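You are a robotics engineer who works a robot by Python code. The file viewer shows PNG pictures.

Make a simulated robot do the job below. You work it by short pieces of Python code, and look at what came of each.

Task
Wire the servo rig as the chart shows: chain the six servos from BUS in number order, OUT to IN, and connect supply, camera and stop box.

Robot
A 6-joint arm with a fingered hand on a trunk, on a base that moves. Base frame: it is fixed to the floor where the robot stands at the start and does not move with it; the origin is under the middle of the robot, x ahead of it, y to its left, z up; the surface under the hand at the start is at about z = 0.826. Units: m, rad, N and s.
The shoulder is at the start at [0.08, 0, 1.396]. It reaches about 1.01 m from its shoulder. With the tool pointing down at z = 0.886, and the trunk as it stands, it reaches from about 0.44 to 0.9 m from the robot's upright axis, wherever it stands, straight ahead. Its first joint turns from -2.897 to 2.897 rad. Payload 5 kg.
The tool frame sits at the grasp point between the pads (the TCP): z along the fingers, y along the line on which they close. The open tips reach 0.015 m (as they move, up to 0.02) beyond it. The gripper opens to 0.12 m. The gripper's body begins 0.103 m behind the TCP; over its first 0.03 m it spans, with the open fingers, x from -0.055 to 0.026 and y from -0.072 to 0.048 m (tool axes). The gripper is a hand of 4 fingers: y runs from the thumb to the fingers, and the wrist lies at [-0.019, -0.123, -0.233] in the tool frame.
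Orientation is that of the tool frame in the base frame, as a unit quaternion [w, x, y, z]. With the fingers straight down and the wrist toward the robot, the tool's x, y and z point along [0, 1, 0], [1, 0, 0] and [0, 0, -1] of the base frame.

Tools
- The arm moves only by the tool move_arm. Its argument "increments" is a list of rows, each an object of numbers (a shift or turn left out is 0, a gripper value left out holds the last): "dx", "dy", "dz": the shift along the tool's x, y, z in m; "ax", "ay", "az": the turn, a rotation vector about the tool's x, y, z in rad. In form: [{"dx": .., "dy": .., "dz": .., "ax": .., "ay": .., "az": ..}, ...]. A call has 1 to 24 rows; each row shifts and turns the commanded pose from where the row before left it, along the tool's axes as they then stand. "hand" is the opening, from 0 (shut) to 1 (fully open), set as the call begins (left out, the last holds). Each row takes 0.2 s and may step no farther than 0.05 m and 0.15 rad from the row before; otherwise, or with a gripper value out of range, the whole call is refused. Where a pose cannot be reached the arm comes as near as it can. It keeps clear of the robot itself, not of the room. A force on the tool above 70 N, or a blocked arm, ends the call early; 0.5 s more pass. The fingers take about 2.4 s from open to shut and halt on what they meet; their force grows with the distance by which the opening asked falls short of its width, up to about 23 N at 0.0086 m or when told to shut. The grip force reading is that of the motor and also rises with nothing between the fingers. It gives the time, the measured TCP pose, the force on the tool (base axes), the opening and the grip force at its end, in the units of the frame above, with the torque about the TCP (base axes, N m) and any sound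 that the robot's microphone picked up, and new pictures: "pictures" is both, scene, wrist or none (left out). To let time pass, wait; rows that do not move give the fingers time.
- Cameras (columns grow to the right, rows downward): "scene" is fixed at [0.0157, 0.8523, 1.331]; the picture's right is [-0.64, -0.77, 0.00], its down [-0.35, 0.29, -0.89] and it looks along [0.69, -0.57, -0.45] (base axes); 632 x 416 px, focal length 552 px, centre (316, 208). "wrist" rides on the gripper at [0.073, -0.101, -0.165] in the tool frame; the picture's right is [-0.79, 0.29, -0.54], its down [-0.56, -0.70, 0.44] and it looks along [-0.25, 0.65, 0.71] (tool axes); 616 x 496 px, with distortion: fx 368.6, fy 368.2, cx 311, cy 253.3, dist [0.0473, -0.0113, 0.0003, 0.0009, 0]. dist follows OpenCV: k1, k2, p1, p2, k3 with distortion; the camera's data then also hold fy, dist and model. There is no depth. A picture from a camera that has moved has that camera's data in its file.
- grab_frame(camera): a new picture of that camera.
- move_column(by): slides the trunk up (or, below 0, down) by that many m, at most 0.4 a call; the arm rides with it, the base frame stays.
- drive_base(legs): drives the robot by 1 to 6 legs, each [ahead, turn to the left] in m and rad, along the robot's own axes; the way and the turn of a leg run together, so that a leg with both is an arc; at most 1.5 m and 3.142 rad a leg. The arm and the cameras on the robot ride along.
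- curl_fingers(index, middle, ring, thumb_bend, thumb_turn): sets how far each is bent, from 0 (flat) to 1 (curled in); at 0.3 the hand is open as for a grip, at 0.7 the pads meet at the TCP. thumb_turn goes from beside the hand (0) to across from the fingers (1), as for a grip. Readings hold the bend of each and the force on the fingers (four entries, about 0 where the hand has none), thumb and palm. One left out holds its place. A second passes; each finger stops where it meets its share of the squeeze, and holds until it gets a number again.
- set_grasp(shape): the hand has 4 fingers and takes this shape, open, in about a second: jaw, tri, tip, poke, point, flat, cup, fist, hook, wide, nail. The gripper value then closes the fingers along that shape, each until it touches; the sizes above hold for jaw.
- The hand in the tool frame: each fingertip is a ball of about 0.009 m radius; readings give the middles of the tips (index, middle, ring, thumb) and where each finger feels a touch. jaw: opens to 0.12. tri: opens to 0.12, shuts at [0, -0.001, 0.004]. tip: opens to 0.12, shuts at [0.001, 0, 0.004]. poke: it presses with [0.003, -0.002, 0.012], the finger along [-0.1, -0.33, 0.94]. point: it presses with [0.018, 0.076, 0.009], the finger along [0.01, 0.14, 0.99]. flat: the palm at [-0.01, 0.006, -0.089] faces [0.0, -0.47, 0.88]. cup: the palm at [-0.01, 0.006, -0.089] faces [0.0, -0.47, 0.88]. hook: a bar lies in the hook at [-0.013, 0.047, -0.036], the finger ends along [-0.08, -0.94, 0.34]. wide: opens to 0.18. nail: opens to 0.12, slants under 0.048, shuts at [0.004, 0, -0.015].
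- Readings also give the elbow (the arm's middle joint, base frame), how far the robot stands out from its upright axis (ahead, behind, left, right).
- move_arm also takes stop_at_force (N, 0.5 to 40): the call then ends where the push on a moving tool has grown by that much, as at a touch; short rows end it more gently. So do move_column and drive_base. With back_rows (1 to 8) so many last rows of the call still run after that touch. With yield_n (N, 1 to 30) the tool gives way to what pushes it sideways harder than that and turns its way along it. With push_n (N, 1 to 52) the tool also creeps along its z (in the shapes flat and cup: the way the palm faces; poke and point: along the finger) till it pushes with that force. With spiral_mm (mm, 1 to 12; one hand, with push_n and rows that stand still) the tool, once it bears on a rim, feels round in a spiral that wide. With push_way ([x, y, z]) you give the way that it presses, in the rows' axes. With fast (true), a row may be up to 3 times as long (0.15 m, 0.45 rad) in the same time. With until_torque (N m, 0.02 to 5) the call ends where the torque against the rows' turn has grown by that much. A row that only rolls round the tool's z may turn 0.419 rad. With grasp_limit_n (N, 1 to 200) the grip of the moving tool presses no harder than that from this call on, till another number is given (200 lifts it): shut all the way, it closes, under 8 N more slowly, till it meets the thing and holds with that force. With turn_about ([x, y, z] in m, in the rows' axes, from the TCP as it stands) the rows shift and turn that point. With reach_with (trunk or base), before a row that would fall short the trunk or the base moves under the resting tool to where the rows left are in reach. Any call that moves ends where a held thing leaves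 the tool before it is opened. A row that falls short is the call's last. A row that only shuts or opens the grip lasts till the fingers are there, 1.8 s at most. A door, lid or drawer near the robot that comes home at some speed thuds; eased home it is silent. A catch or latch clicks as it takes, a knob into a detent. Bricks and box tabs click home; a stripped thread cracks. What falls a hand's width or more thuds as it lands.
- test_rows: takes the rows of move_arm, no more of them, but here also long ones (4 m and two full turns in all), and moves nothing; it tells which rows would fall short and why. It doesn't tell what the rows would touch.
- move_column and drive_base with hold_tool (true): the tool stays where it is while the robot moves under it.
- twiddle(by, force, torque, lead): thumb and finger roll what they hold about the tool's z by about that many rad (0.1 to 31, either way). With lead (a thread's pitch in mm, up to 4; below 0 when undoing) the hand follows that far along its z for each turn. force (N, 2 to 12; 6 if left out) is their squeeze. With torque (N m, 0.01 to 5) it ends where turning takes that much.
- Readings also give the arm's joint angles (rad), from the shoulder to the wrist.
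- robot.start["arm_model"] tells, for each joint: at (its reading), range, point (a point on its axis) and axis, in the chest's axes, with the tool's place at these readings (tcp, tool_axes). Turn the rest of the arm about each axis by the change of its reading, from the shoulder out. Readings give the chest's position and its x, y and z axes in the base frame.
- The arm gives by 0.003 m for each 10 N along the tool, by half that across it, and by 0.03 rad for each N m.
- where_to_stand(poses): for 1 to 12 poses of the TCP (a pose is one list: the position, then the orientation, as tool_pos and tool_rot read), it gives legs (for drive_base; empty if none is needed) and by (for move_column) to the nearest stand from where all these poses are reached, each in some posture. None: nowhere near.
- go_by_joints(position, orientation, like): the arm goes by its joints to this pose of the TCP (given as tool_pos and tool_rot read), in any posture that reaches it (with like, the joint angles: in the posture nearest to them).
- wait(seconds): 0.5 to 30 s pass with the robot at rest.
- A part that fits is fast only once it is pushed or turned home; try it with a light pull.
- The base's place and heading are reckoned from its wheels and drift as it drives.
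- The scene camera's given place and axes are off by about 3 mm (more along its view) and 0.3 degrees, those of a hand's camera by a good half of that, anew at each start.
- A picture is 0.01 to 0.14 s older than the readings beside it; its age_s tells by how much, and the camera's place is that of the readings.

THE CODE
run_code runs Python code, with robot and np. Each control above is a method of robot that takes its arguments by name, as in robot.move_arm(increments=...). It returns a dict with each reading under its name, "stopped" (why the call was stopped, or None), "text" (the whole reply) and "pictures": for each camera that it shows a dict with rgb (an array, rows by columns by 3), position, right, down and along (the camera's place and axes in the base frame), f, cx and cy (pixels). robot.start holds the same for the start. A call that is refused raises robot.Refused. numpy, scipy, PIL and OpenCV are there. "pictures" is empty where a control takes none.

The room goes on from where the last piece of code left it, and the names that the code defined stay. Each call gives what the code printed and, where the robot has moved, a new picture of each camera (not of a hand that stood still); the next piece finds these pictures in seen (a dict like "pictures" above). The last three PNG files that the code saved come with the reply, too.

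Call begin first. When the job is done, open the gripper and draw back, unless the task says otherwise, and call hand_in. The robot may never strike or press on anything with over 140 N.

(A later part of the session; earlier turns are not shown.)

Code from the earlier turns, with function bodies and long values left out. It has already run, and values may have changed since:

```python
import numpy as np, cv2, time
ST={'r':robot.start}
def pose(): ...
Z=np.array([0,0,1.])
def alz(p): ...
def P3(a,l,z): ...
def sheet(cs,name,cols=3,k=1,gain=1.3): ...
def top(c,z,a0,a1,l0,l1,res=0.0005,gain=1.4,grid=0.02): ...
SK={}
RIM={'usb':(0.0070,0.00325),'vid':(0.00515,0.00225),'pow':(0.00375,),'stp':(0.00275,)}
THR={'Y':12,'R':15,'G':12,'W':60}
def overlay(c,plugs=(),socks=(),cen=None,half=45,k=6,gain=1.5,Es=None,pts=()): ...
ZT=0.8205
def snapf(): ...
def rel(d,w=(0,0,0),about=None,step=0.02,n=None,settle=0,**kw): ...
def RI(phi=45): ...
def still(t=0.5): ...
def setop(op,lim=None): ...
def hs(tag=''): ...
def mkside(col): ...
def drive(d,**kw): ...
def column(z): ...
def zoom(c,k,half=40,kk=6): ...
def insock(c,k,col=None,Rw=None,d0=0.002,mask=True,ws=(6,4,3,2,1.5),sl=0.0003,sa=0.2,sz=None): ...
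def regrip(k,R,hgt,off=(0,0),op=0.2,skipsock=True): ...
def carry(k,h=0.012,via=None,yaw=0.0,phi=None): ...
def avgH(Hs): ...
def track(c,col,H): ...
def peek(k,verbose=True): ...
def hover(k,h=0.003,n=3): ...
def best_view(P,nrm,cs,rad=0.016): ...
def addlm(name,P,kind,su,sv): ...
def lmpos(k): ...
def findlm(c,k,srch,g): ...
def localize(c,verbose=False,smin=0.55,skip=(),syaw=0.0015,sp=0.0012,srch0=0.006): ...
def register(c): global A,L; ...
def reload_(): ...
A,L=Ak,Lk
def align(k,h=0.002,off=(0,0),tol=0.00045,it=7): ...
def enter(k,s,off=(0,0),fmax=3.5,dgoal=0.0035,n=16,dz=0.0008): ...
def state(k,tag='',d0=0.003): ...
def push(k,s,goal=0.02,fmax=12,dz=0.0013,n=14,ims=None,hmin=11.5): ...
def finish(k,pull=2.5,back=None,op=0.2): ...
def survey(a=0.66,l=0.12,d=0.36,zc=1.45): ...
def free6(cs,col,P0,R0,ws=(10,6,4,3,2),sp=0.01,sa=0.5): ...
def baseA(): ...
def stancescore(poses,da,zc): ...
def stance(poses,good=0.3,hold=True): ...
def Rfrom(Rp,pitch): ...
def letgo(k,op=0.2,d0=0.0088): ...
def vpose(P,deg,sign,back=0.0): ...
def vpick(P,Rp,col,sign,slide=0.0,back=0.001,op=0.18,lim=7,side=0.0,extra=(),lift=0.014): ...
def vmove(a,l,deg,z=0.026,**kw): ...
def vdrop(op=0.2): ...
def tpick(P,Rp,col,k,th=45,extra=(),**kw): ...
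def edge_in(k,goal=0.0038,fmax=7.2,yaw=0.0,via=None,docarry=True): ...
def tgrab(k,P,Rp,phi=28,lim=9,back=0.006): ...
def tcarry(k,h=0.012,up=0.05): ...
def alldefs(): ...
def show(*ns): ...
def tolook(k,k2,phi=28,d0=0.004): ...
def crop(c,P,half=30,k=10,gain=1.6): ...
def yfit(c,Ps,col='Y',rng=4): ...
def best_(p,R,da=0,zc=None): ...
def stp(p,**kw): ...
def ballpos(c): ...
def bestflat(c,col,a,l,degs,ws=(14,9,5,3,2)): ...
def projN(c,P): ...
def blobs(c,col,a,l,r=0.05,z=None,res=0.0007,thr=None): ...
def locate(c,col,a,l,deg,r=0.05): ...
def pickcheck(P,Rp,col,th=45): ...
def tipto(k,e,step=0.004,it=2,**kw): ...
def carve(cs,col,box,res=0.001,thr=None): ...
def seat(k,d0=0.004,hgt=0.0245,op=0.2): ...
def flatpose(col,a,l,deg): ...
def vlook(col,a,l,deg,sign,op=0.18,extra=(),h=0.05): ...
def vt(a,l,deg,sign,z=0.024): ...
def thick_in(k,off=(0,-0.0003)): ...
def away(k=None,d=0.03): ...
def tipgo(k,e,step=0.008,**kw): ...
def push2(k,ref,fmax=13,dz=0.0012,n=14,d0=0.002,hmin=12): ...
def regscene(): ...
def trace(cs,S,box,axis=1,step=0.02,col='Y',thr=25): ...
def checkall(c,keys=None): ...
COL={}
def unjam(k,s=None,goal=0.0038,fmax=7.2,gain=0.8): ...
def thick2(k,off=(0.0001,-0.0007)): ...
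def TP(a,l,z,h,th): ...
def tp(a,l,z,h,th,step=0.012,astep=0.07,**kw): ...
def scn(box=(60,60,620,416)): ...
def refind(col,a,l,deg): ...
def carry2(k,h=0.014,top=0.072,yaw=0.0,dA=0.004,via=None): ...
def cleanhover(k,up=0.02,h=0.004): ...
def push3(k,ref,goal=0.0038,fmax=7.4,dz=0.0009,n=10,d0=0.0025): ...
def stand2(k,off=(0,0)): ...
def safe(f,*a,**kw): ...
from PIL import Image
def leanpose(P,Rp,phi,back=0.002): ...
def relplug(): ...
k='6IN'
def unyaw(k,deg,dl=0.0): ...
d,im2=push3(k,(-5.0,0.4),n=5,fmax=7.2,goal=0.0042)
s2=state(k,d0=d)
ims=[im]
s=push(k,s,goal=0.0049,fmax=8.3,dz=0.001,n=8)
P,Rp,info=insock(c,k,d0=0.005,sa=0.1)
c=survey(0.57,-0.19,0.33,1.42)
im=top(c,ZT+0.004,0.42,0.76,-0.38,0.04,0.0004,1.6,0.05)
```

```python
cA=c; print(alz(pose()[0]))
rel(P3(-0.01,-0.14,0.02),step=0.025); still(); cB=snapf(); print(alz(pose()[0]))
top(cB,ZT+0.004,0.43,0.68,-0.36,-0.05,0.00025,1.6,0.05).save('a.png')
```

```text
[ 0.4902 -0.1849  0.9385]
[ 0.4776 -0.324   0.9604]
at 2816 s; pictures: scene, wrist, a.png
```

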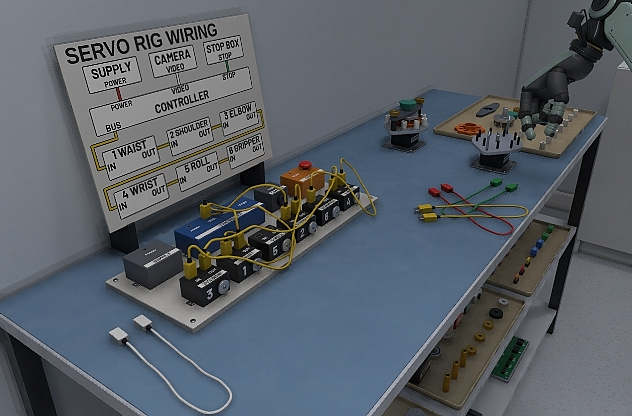

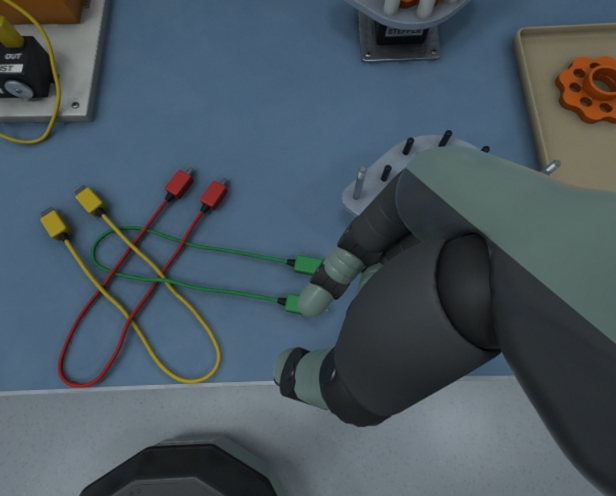

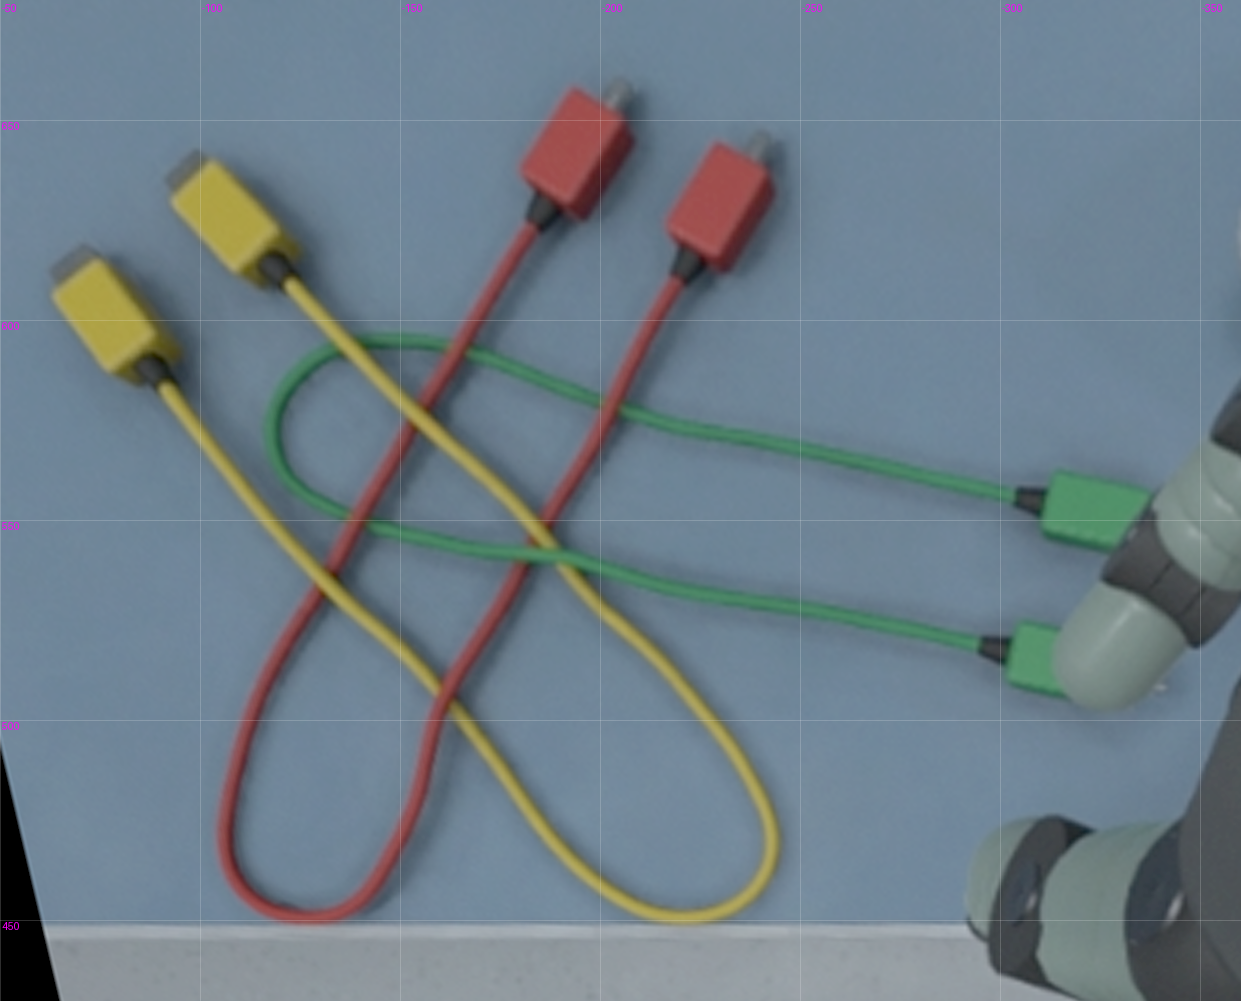

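```python
for n_ in ('vpose','vmove','vt','mkside','score','findflat','flat'): 
    try: show(n_)
    except Exception: print(n_,'?')
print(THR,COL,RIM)
for w in [(0.625,-0.108,0.83,44,0),(0.61,-0.15,0.90,44,10),(0.60,-0.22,0.98,44,25),(0.64,-0.26,1.10,44,40),(0.68,-0.27,1.28,44,50),(0.60,0.0,1.30,44,50),(0.60,0.38,1.28,44,50),(0.56,0.25,1.12,30,45),(0.55,0.15,1.0,10,35),(0.57,0.08,0.9,-10,15),(0.63,0.04,0.83,-20,0)]:
    print(w,[round(float(stancescore([TP(*w)],aa-baseA(),zc)),2) for aa,zc in ((0,1.42),(0,1.54),(-0.1,1.42),(-0.1,1.54))])
```

```text
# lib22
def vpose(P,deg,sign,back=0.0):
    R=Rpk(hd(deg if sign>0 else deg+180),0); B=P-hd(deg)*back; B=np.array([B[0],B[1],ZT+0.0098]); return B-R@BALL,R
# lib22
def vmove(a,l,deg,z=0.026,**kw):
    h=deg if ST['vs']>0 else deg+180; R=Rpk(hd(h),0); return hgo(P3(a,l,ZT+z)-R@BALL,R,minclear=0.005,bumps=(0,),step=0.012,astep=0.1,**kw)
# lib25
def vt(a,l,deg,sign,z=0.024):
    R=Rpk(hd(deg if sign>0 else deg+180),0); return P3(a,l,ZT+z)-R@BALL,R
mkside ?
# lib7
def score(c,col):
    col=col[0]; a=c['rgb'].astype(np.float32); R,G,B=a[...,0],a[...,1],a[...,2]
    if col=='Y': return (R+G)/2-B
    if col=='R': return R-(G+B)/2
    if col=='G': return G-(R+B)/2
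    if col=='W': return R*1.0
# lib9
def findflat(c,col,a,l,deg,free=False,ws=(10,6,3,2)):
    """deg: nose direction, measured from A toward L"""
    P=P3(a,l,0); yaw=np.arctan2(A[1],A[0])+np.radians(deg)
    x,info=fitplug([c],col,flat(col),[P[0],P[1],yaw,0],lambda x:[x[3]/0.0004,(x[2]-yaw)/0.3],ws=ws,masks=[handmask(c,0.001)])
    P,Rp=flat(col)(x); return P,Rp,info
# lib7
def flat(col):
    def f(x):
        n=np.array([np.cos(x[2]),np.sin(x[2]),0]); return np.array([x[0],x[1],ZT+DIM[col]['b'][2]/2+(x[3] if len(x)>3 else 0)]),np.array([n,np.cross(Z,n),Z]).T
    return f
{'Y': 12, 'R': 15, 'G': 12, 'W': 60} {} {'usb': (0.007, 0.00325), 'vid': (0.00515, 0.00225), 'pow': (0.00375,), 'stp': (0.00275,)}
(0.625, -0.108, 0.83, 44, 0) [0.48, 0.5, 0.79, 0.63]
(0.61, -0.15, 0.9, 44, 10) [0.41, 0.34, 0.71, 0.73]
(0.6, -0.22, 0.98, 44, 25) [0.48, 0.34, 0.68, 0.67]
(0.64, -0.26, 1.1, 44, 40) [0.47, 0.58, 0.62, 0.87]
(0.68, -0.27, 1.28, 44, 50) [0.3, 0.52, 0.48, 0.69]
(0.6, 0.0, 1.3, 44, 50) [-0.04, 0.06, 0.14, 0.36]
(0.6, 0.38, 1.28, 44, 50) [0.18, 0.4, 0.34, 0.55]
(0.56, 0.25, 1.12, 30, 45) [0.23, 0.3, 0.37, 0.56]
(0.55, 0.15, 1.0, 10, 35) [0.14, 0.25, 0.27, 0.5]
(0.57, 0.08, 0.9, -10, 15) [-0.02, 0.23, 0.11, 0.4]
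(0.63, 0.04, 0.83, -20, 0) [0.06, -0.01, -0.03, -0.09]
at 2816 s; pictures: none, as the robot has not moved
```

```python
tp(0.56,-0.16,0.96,60,0,step=0.025,minclear=0.02)
drive(-0.09-baseA(),hold_tool=True); column(1.52)
P,Rp,im=vlook('Y',0.625,-0.108,44,1,op=0.17); sheet([im],'a.png')
```

```text
base [-0.0834, -0.023, 0.284]
chest z 1.5189 [0.257, 0.232, 0.0, 1.639, -0.173, -1.248, 0.278]
found A 0.6217 L -0.1110 z 0.8263 deg 45.0 65 0.06 1.0
at 2826 s; pictures: scene, wrist, a.png
```

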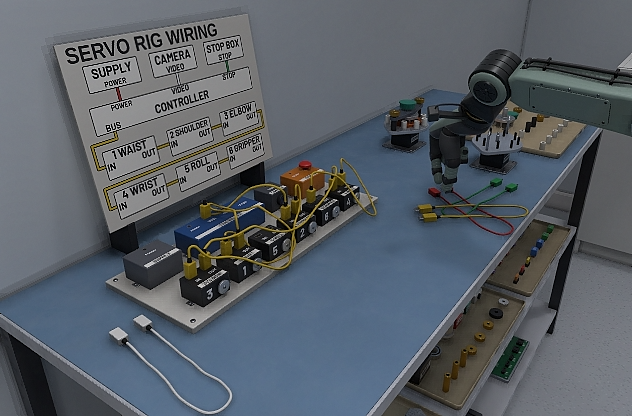

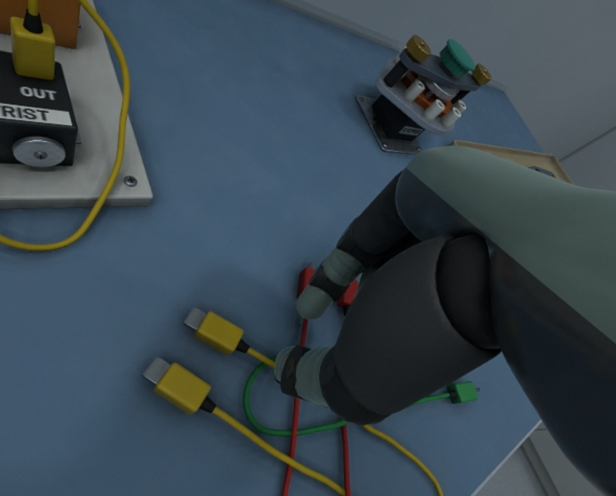

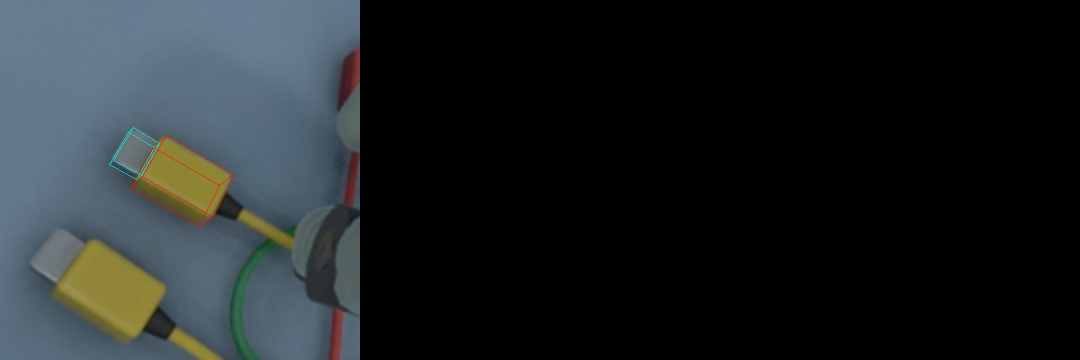

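```python
ims=vpick(P,Rp,'Y',1,op=0.17); ST['tether']=True
box=(370,60,600,260); sc=lambda: scn(box).resize((690,600),Image.BICUBIC)
tp(0.615,-0.135,0.885,44,10); tp(0.61,-0.20,0.955,44,25); ims=[ims[-1],sc()]
tp(0.635,-0.245,1.02,44,35); hs('1'); ims.append(sc()); sheet(ims,'a.png')
```

```text
pre A 0.6228 L -0.1104 z 0.8262 deg 45.1 69 0.13 1.0
STOPPED: stopped in row 9: the force on the tool changed by as much as was asked; th
press z 0.8359 F [0.1 0.1 0.5] ff [0.2, 0.0, 0.0, 0.1] w 0.0212 tips [0.0011, 0.0192, 0.0053] [0.0003, -0.0198, 0.0031] ['touch: [[0.0053, 0.0217, 0.0157], -, -, -]']
held z 0.8493 F [ 0.   0.1 -0. ] ff [5.5, 0.0, 0.0, 5.5] w 0.0133 tips [0.0019, 0.0142, 0.0053] [0.0002, -0.0166, 0.0027] ['touch: [[0.0026, 0.0069, 0.0045], -, -, [-0.0006, -0.0083, 0.0019]]']
1 z 1.0252 F [0.2 0.  0.3] ff [5.7, 0.1, 0.1, 5.7] w 0.0154 tips [0.0018, 0.0143, 0.0049] [0.0, -0.0157, 0.004] ['touch: [[0.0018, 0.0075, 0.0035], -, -, [0.0, -0.0081, 0.0035]]']
at 2845 s; pictures: scene, wrist
```

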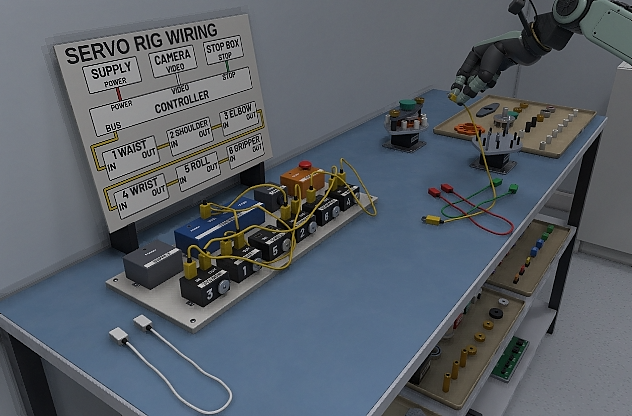

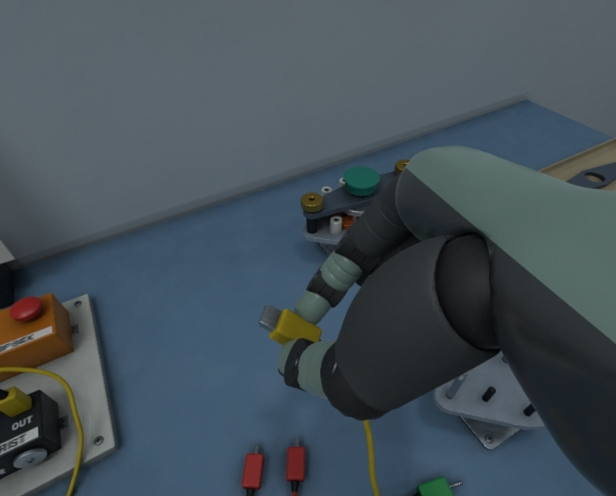

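```python
del sc
def zs(b=(400,110,580,250),k=3): im=scn(b); return im.resize((im.width*k,im.height*k),Image.BICUBIC)
ims=[zs()]
for w in [(0.645,-0.255,1.07,44,40),(0.655,-0.265,1.12,44,45),(0.665,-0.27,1.16,44,48)]:
    tp(*w); still(); ims.append(zs())
sheet(ims,'a.png'); print([i.size for i in ims])
```

```text
[(540, 420), (540, 420), (540, 420), (540, 420)]
at 2851 s; pictures: scene, wrist, a.png
```

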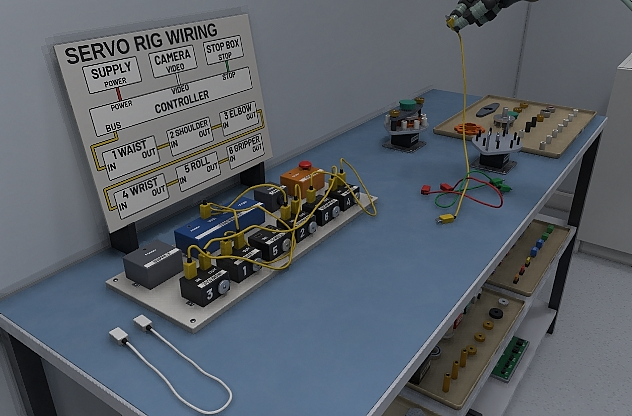

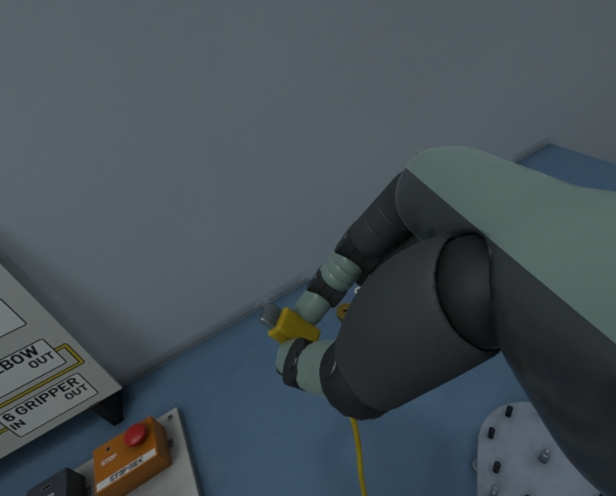

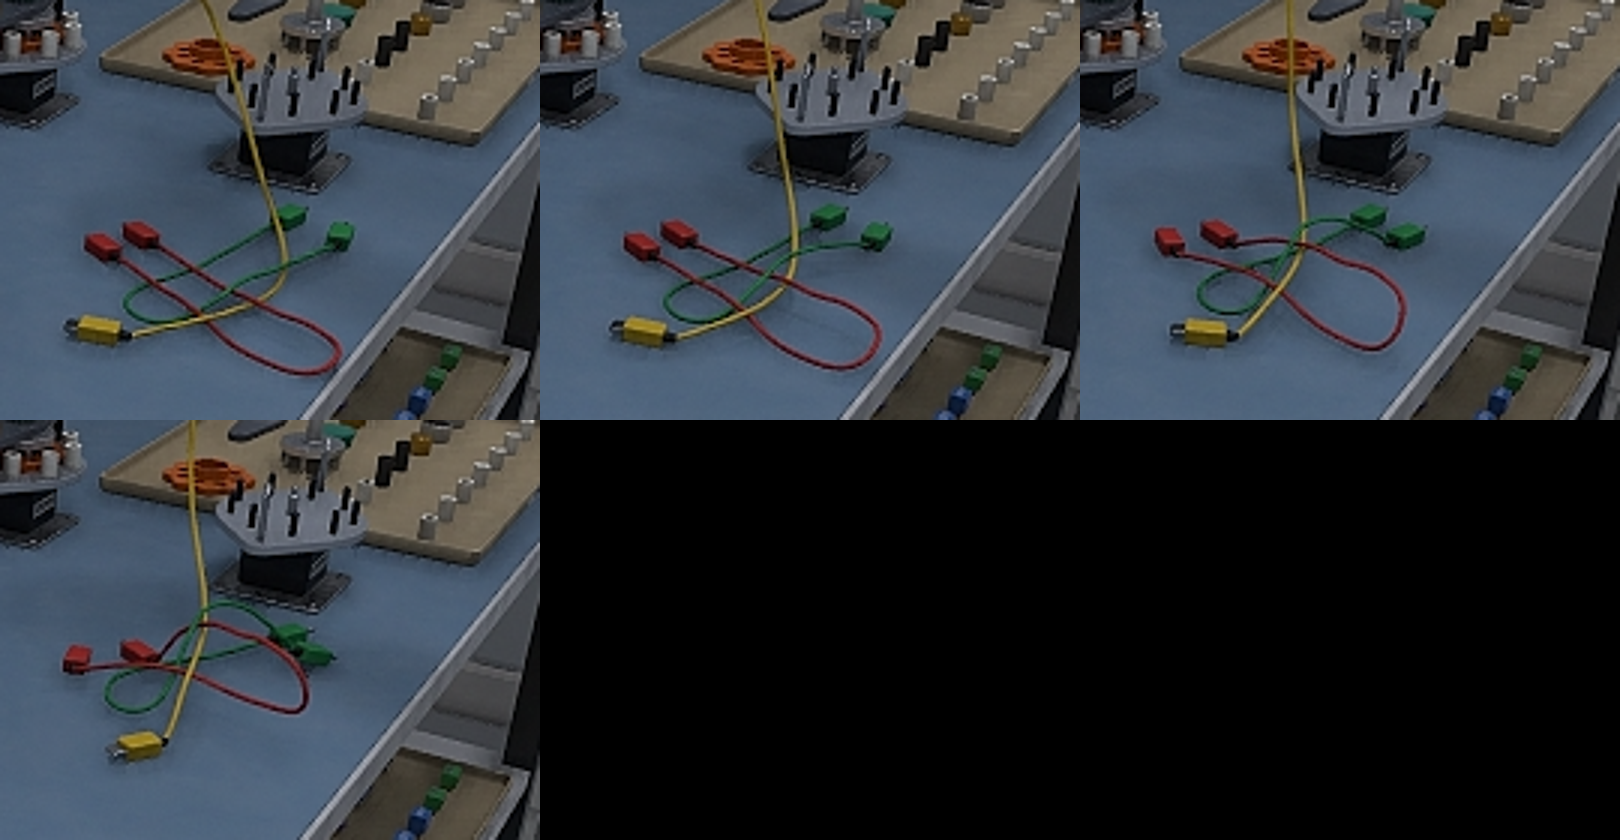

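```python
ims=[]
for w in [(0.665,-0.265,1.19,44,50),(0.66,-0.26,1.22,44,50),(0.655,-0.25,1.25,44,50)]:
    tp(*w,step=0.008); still(); ims.append(zs((380,90,560,240)))
hs('up'); print(ST['heard']); sheet(ims,'a.png')
```

```text
up z 1.2518 F [-0.1  0.2 -0.2] ff [5.5, 0.0, 0.1, 5.5] w 0.0154 tips [0.0018, 0.0143, 0.0049] [-0.0003, -0.0159, 0.0028] ['touch: [[0.0024, 0.0081, 0.0043], -, -, [-0.0002, -0.0082, 0.0035]]']
[]
at 2858 s; pictures: scene, wrist, a.png
```

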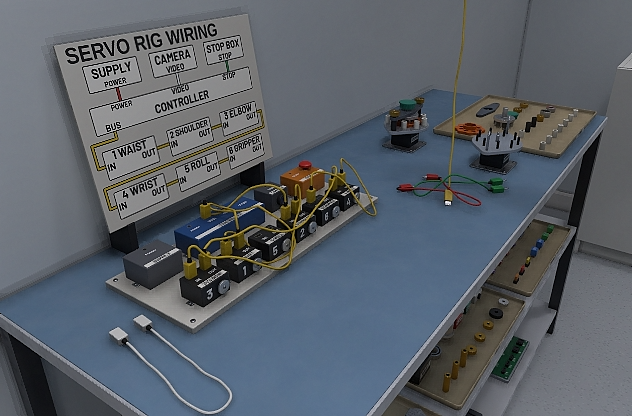

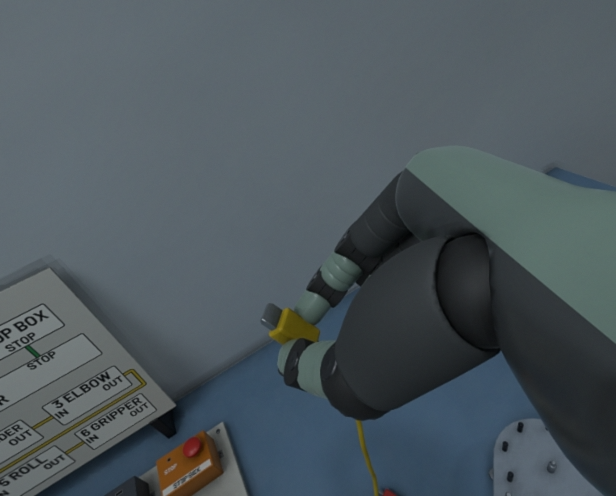

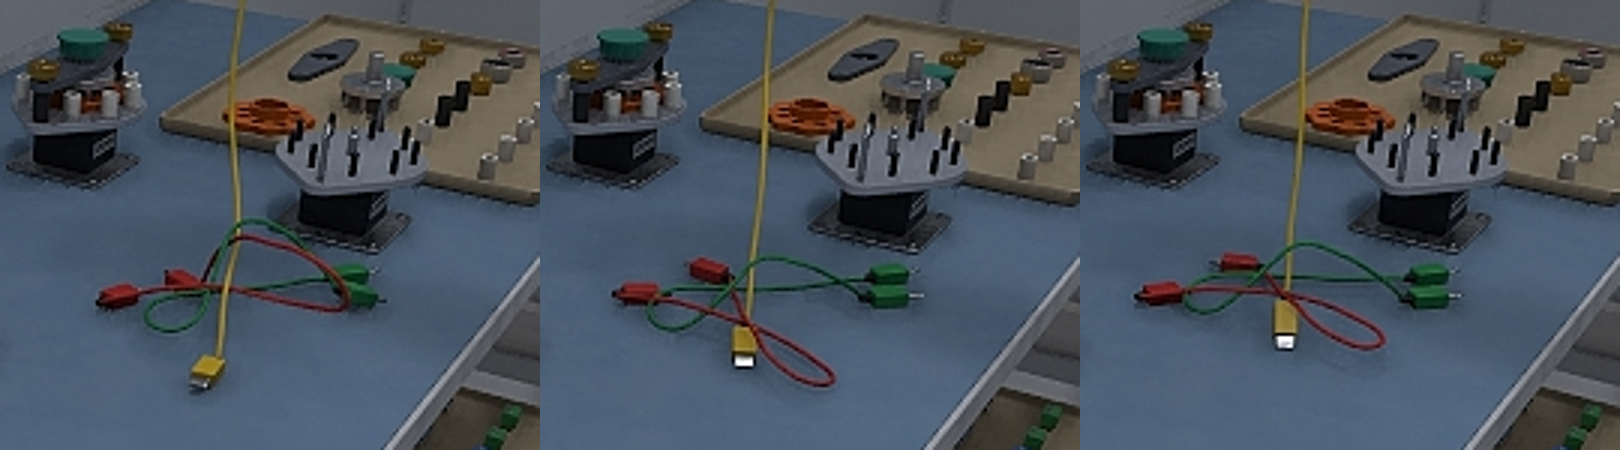

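```python
def zavg(b,k=10,n=6,g=1.4):
    a=np.mean([np.array(scn(b)).astype(float) for i in range(n)],0); im=Image.fromarray(np.clip(a*g,0,255).astype(np.uint8)); return im.resize((im.width*k,im.height*k),Image.BICUBIC)
zavg((390,155,515,225),12).save('a.png')
```

```text
at 2859 s; pictures: a.png
```

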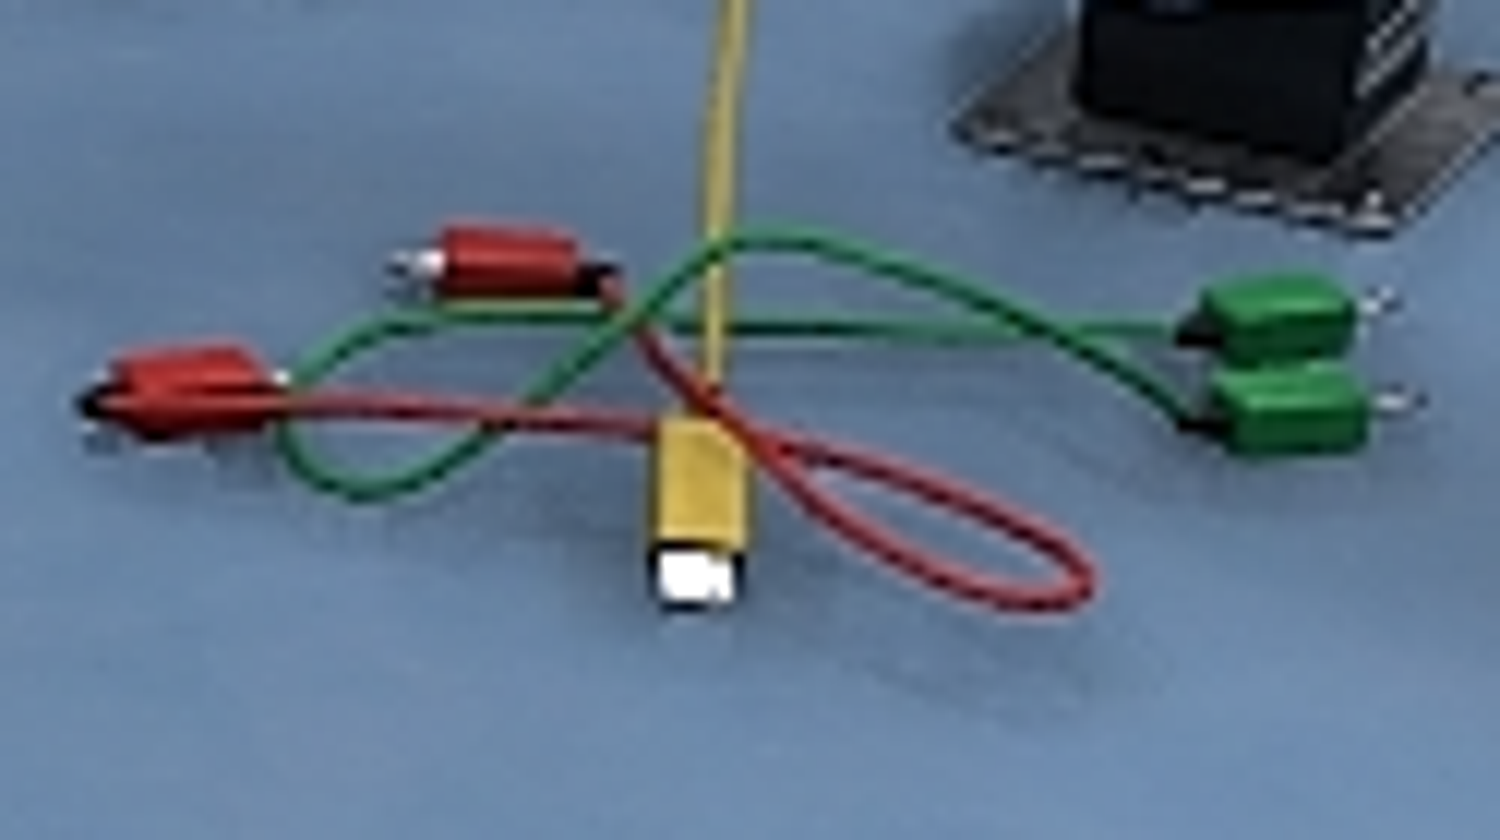

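```python
ims=[]
for w in [(0.655,-0.255,1.275,44,50),(0.655,-0.26,1.30,44,50),(0.655,-0.265,1.325,44,50)]:
    tp(*w,step=0.008); still(); ims.append(zavg((385,120,515,225),5,3))
hs('up'); print(ST['heard']); sheet(ims,'a.png')
```

```text
up z 1.3269 F [ 0.1  0.2 -0. ] ff [5.2, 0.0, 0.1, 5.1] w 0.0141 tips [0.0018, 0.0143, 0.0049] [-0.0003, -0.0159, 0.0028] ['touch: [[0.0016, 0.0079, 0.0045], -, -, [0.0001, -0.0085, 0.0032]]']
[]
at 2865 s; pictures: scene, wrist, a.png
```

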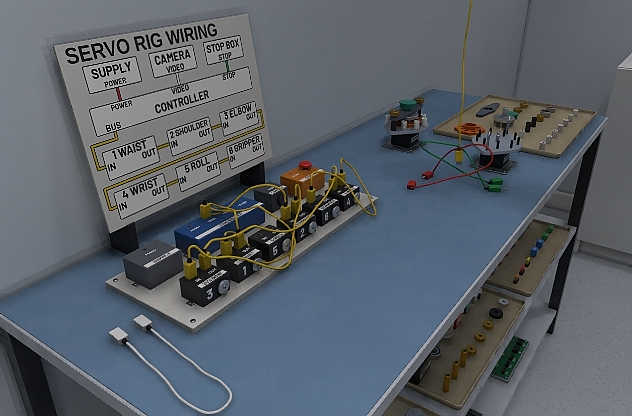

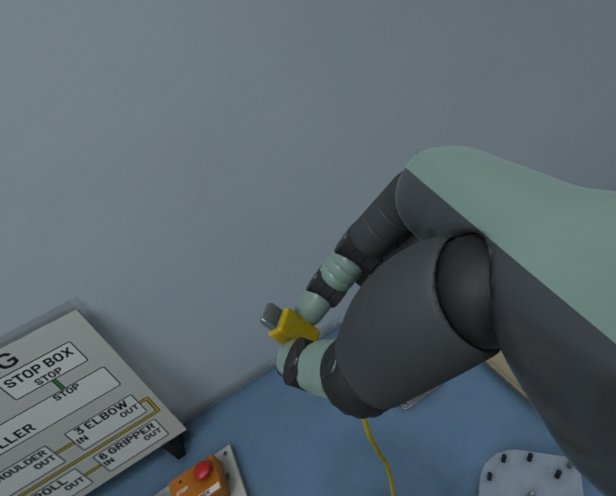

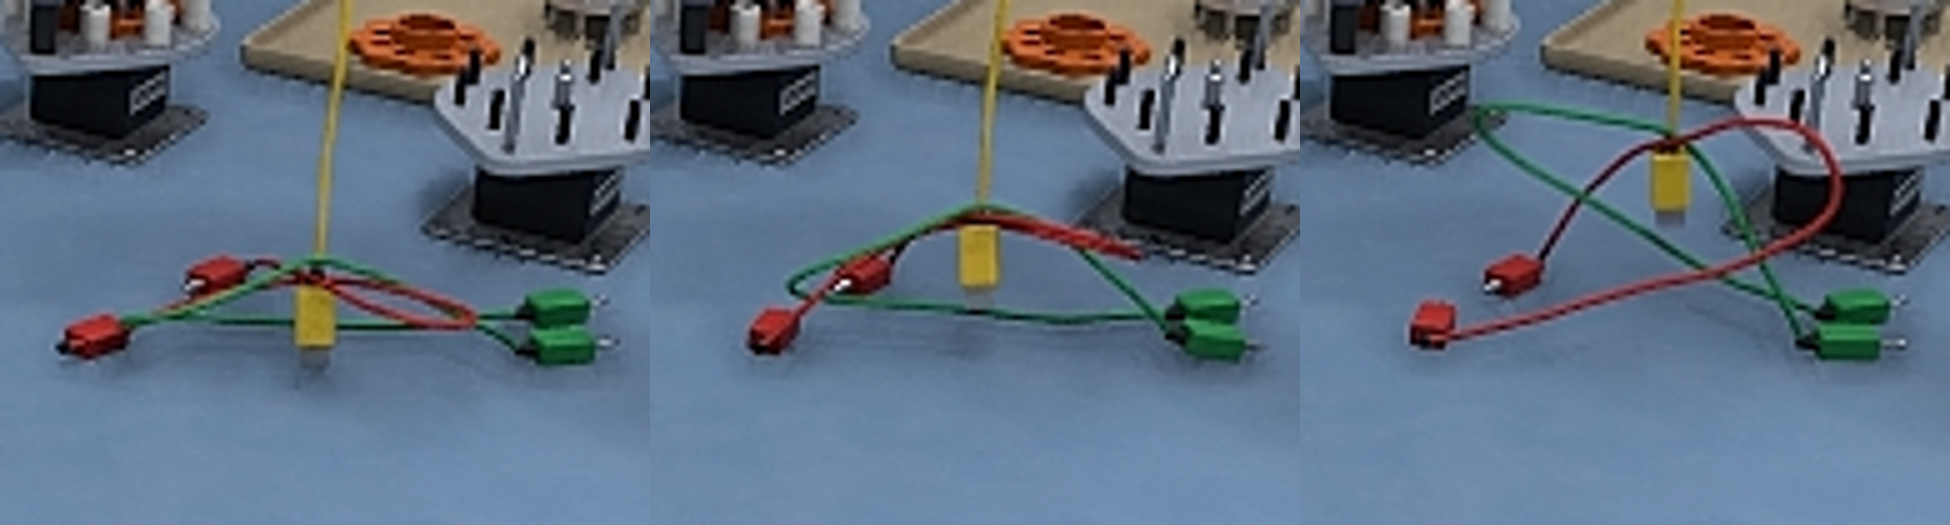

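```python
ims=[]
for w in [(0.655,-0.255,1.27,44,50),(0.645,-0.20,1.245,44,50),(0.63,-0.14,1.215,44,50)]:
    tp(*w,step=0.008); still(); ims.append(zavg((370,130,515,235),4,3))
hs('up'); print(ST['heard']); sheet(ims,'a.png')
```

```text
up z 1.2173 F [0.1 0.  0.1] ff [5.5, 0.0, 0.0, 5.6] w 0.0149 tips [0.0018, 0.0143, 0.0049] [-0.0003, -0.0159, 0.0028] ['touch: [[0.0025, 0.0076, 0.004], -, -, [-0.0001, -0.0082, 0.0028]]']
[]
at 2874 s; pictures: scene, wrist, a.png
```

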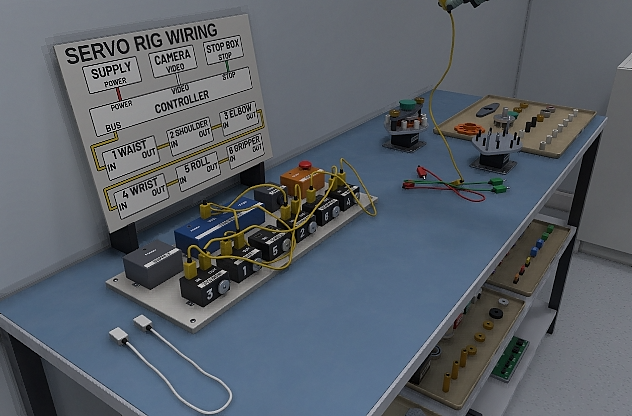

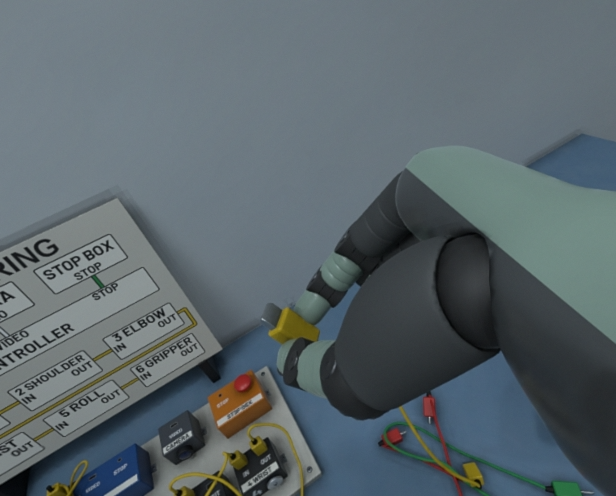

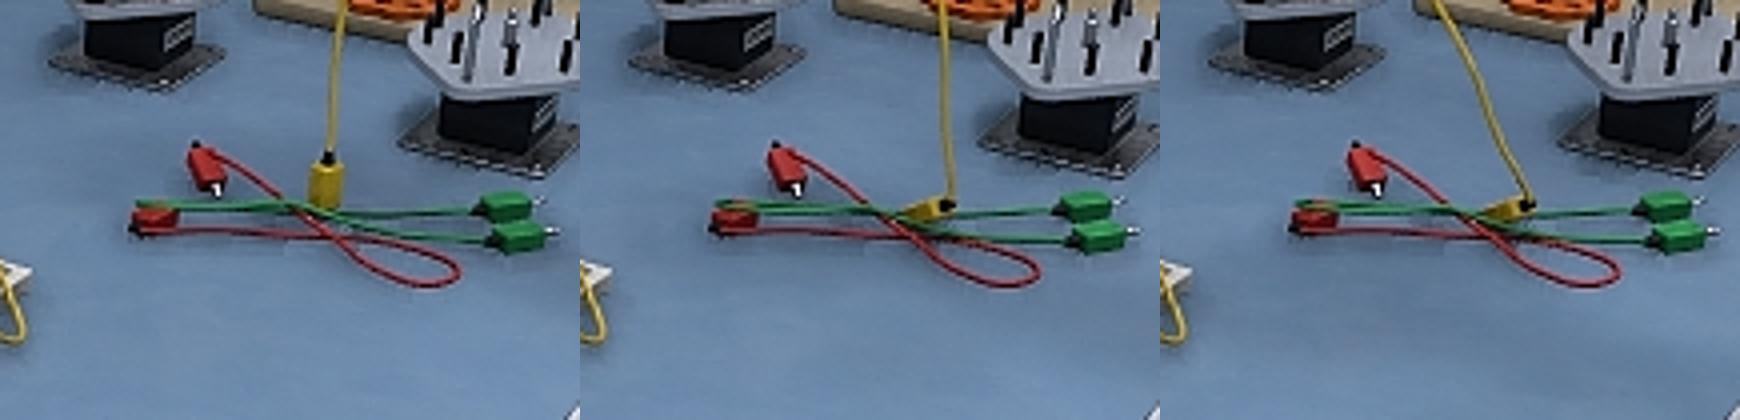

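```python
ims=[]
for w in [(0.65,-0.24,1.25,44,50),(0.655,-0.255,1.285,44,50),(0.655,-0.255,1.32,44,50)]:
    tp(*w,step=0.008); still(); ims.append(zavg((370,130,515,235),4,3))
hs('up'); print(ST['heard']); sheet(ims,'a.png')
```

```text
up z 1.3245 F [-0.2 -0.1 -0.6] ff [5.4, 0.0, 0.1, 5.6] w 0.0149 tips [0.0018, 0.0143, 0.0049] [-0.0003, -0.0159, 0.0028] ['touch: [[0.0017, 0.0085, 0.0038], -, -, [0.0002, -0.0085, 0.0034]]']
[]
at 2883 s; pictures: scene, wrist, a.png
```

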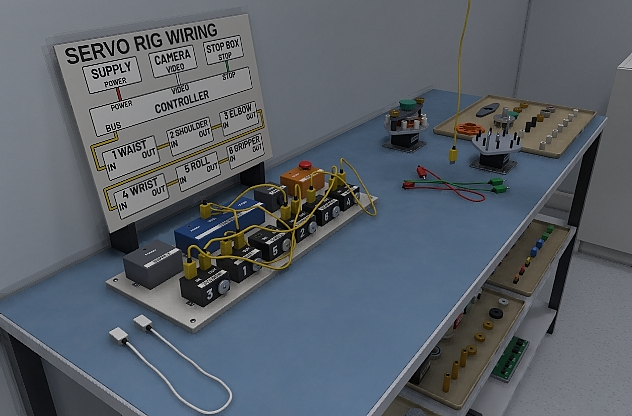

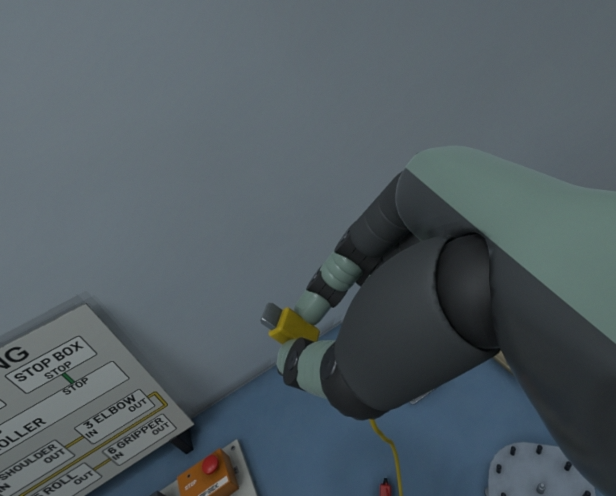

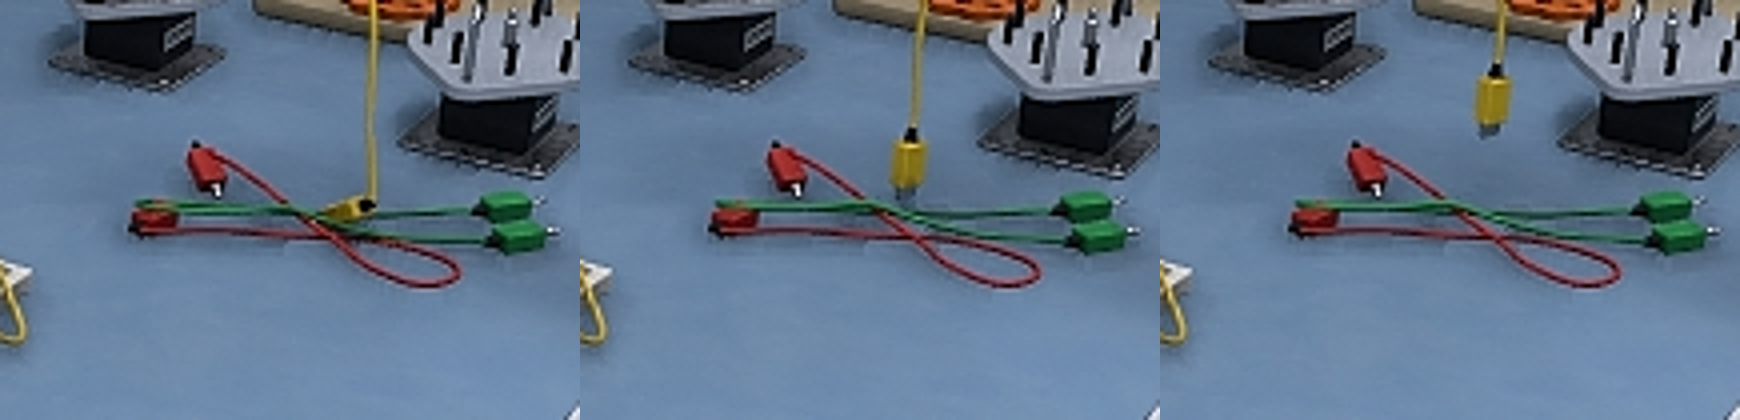

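```python
ims=[]
tp(0.63,0.0,1.32,50,50,step=0.015); tp(0.625,0.41,1.32,44,50,step=0.015); still(2.0); ims.append(scn())
for w in [(0.625,0.41,1.275,44,50),(0.605,0.35,1.225,40,48),(0.58,0.25,1.12,30,45),(0.56,0.15,1.02,20,38)]:
    tp(*w,step=0.012)
ims.append(scn())
for w in [(0.565,0.085,0.93,10,25),(0.60,0.05,0.875,10,10),(0.635,0.04,0.845,10,0)]:
    tp(*w,step=0.012)
ims.append(scn()); hs('low'); sheet(ims,'a.png')
```

```text
Traceback (most recent call last):
  File "code250", line 7, in <module>
    tp(*w,step=0.012)
    ~~^^^^^^^^^^^^^^^
RuntimeError: no path (np.float64(-0.007988137973196504), (0.01610000000000001, (0, 0)), 0, 1, array([-0.2497,  0.934 ,  0.    ,  0.0488, -0.709 , -1.1487,  2.0038]))
at 2914 s; pictures: scene, wrist
```

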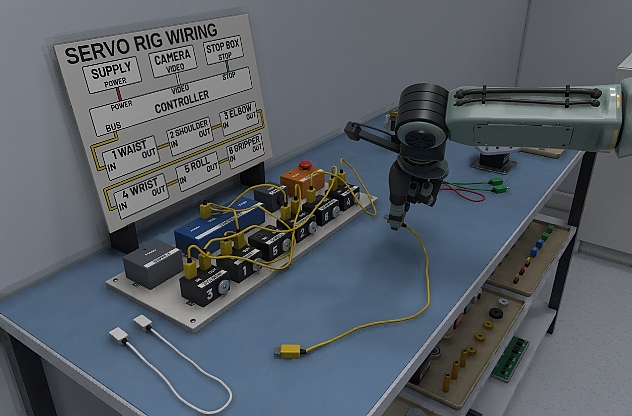

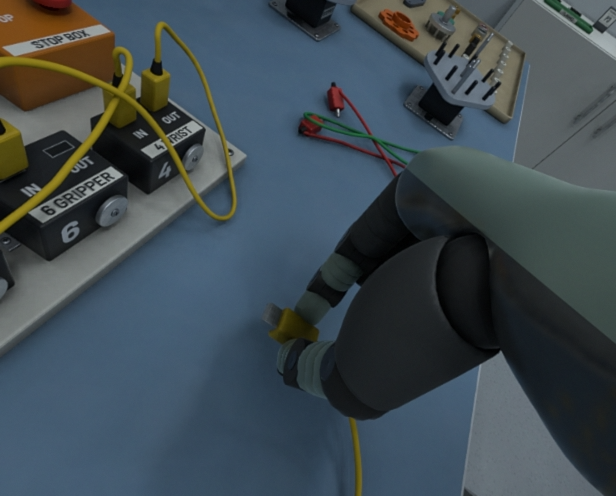

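```python
column(1.45); drive(-0.02-baseA(),hold_tool=True)
tp(0.635,0.045,0.845,10,0,step=0.01); vdrop(); ST['tether']=False
rel(P3(-0.03,0,0.02)); still(); c=snapf(); P,Rp,info=locate(c,'Y',0.635,0.045,0); sheet([overlay(c,[(P,Rp,'Y')],half=60,k=5)],'a.png'); pickcheck(P,Rp,'Y')
```

```text
chest z 1.4544 [-0.293, 0.44, 0.0, 1.257, -0.667, -1.609, 1.698]
base [-0.0143, -0.0058, 0.28]
STOPPED: stopped in row 8: the force on the tool changed by as much as was asked; th
found A 0.6395 L 0.0437 z 0.8264 deg -26.3 66 0.05 1.0
clear 0.0305 (0, 6) 0.0419 (0, 2) reach [0.14, 0.22, 0.16]
at 2926 s; pictures: scene, wrist, a.png
```

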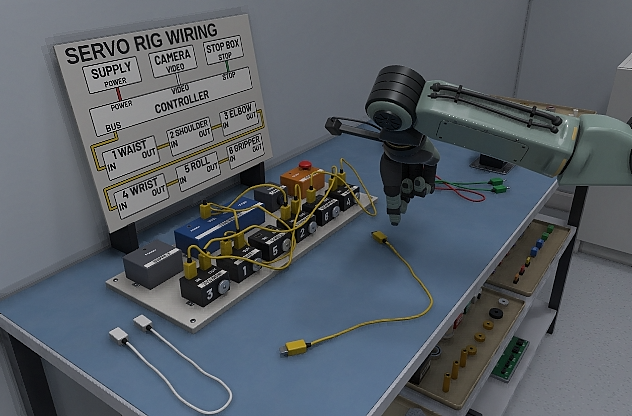

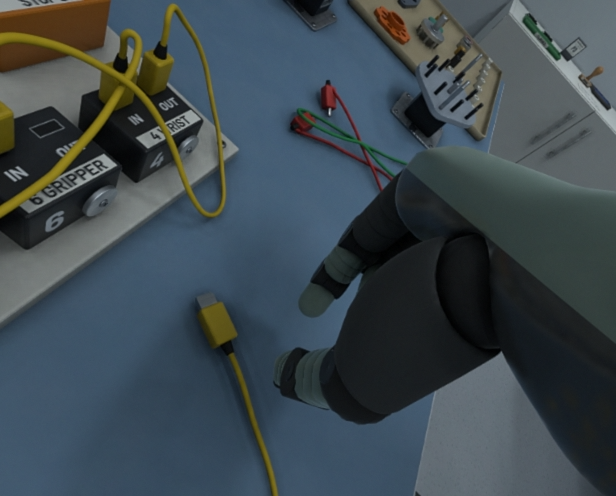

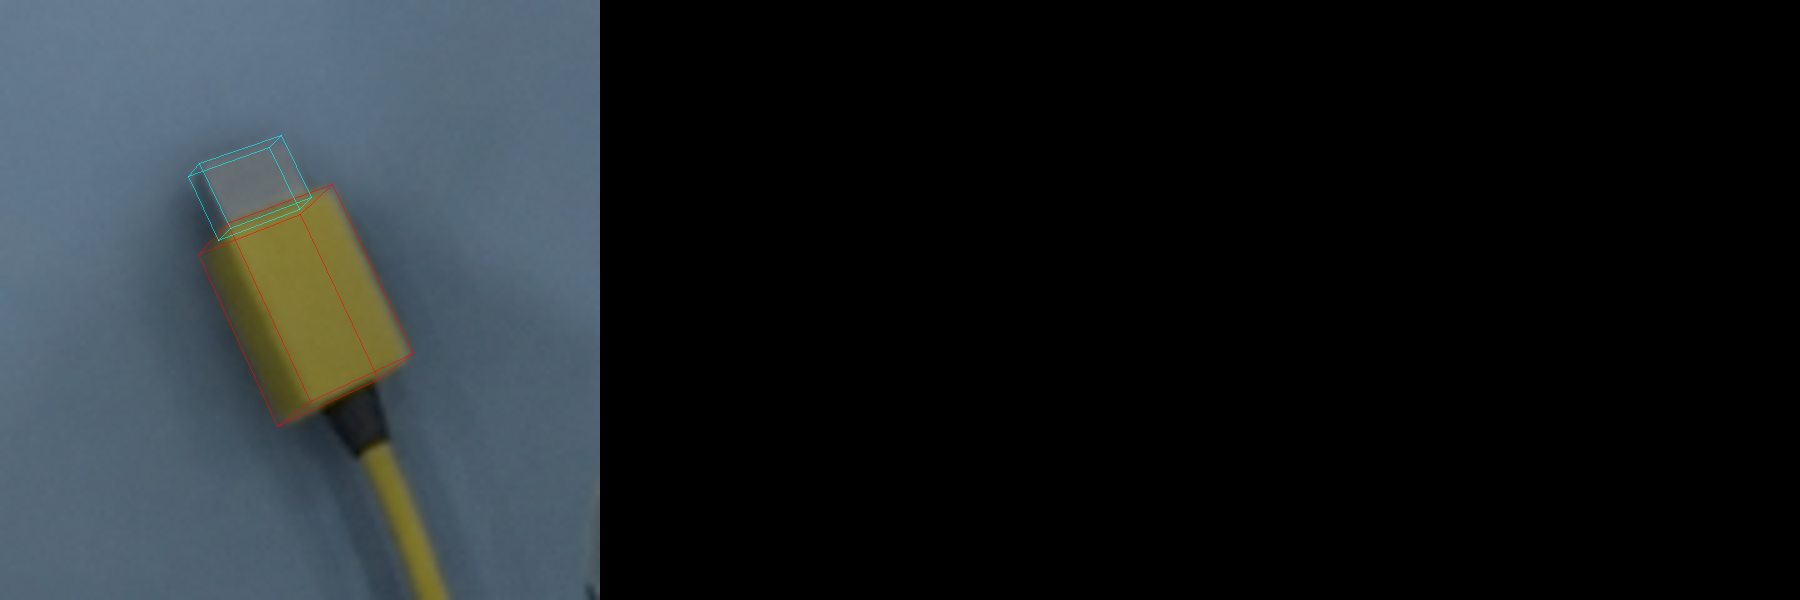

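```python
ST['centred']=False; ST['heard']=[]
ims=tpick(P,Rp,'Y','5OUT'); sheet(ims,'a.png'); ST['tether']=True
```

```text
stance: now 0.12 -> 0.12  drive 0.000 chest 1.45
pre A 0.6396 L 0.0426 z 0.8260 deg -26.7 66 0.08 1.0
STOPPED: stopped in row 10: the force on the tool changed by as much as was asked; t
press z 0.8342 F [-1.1 -0.1  3. ] ff [2.3, 0.0, 0.0, 1.2] w 0.0162 tips [0.0026, 0.0162, 0.0051] [0.0022, -0.0179, 0.0032] ['touch: [[-0.0025, 0.0148, 0.0122], -, -, [-0.0039, -0.0144, 0.0094]]']
held z 0.8561 F [-0.4 -0.6 -0.2] ff [2.4, 0.1, 0.0, 2.3] w 0.0112 tips [0.0017, 0.0146, 0.0048] [0.0, -0.017, 0.0038] ['touch: [[0.0006, 0.008, 0.0051], -, -, [-0.0005, -0.008, 0.0051]]']
in hand: centre [ 0.8  0.3 12.1] pitch 45.7 w [-0.036 -0.998  0.053] pinch at(n,w,t) [-5.4  0.   4.9] n=36 med 0.04 inl 1.00
at 2943 s; pictures: scene, wrist, a.png
```

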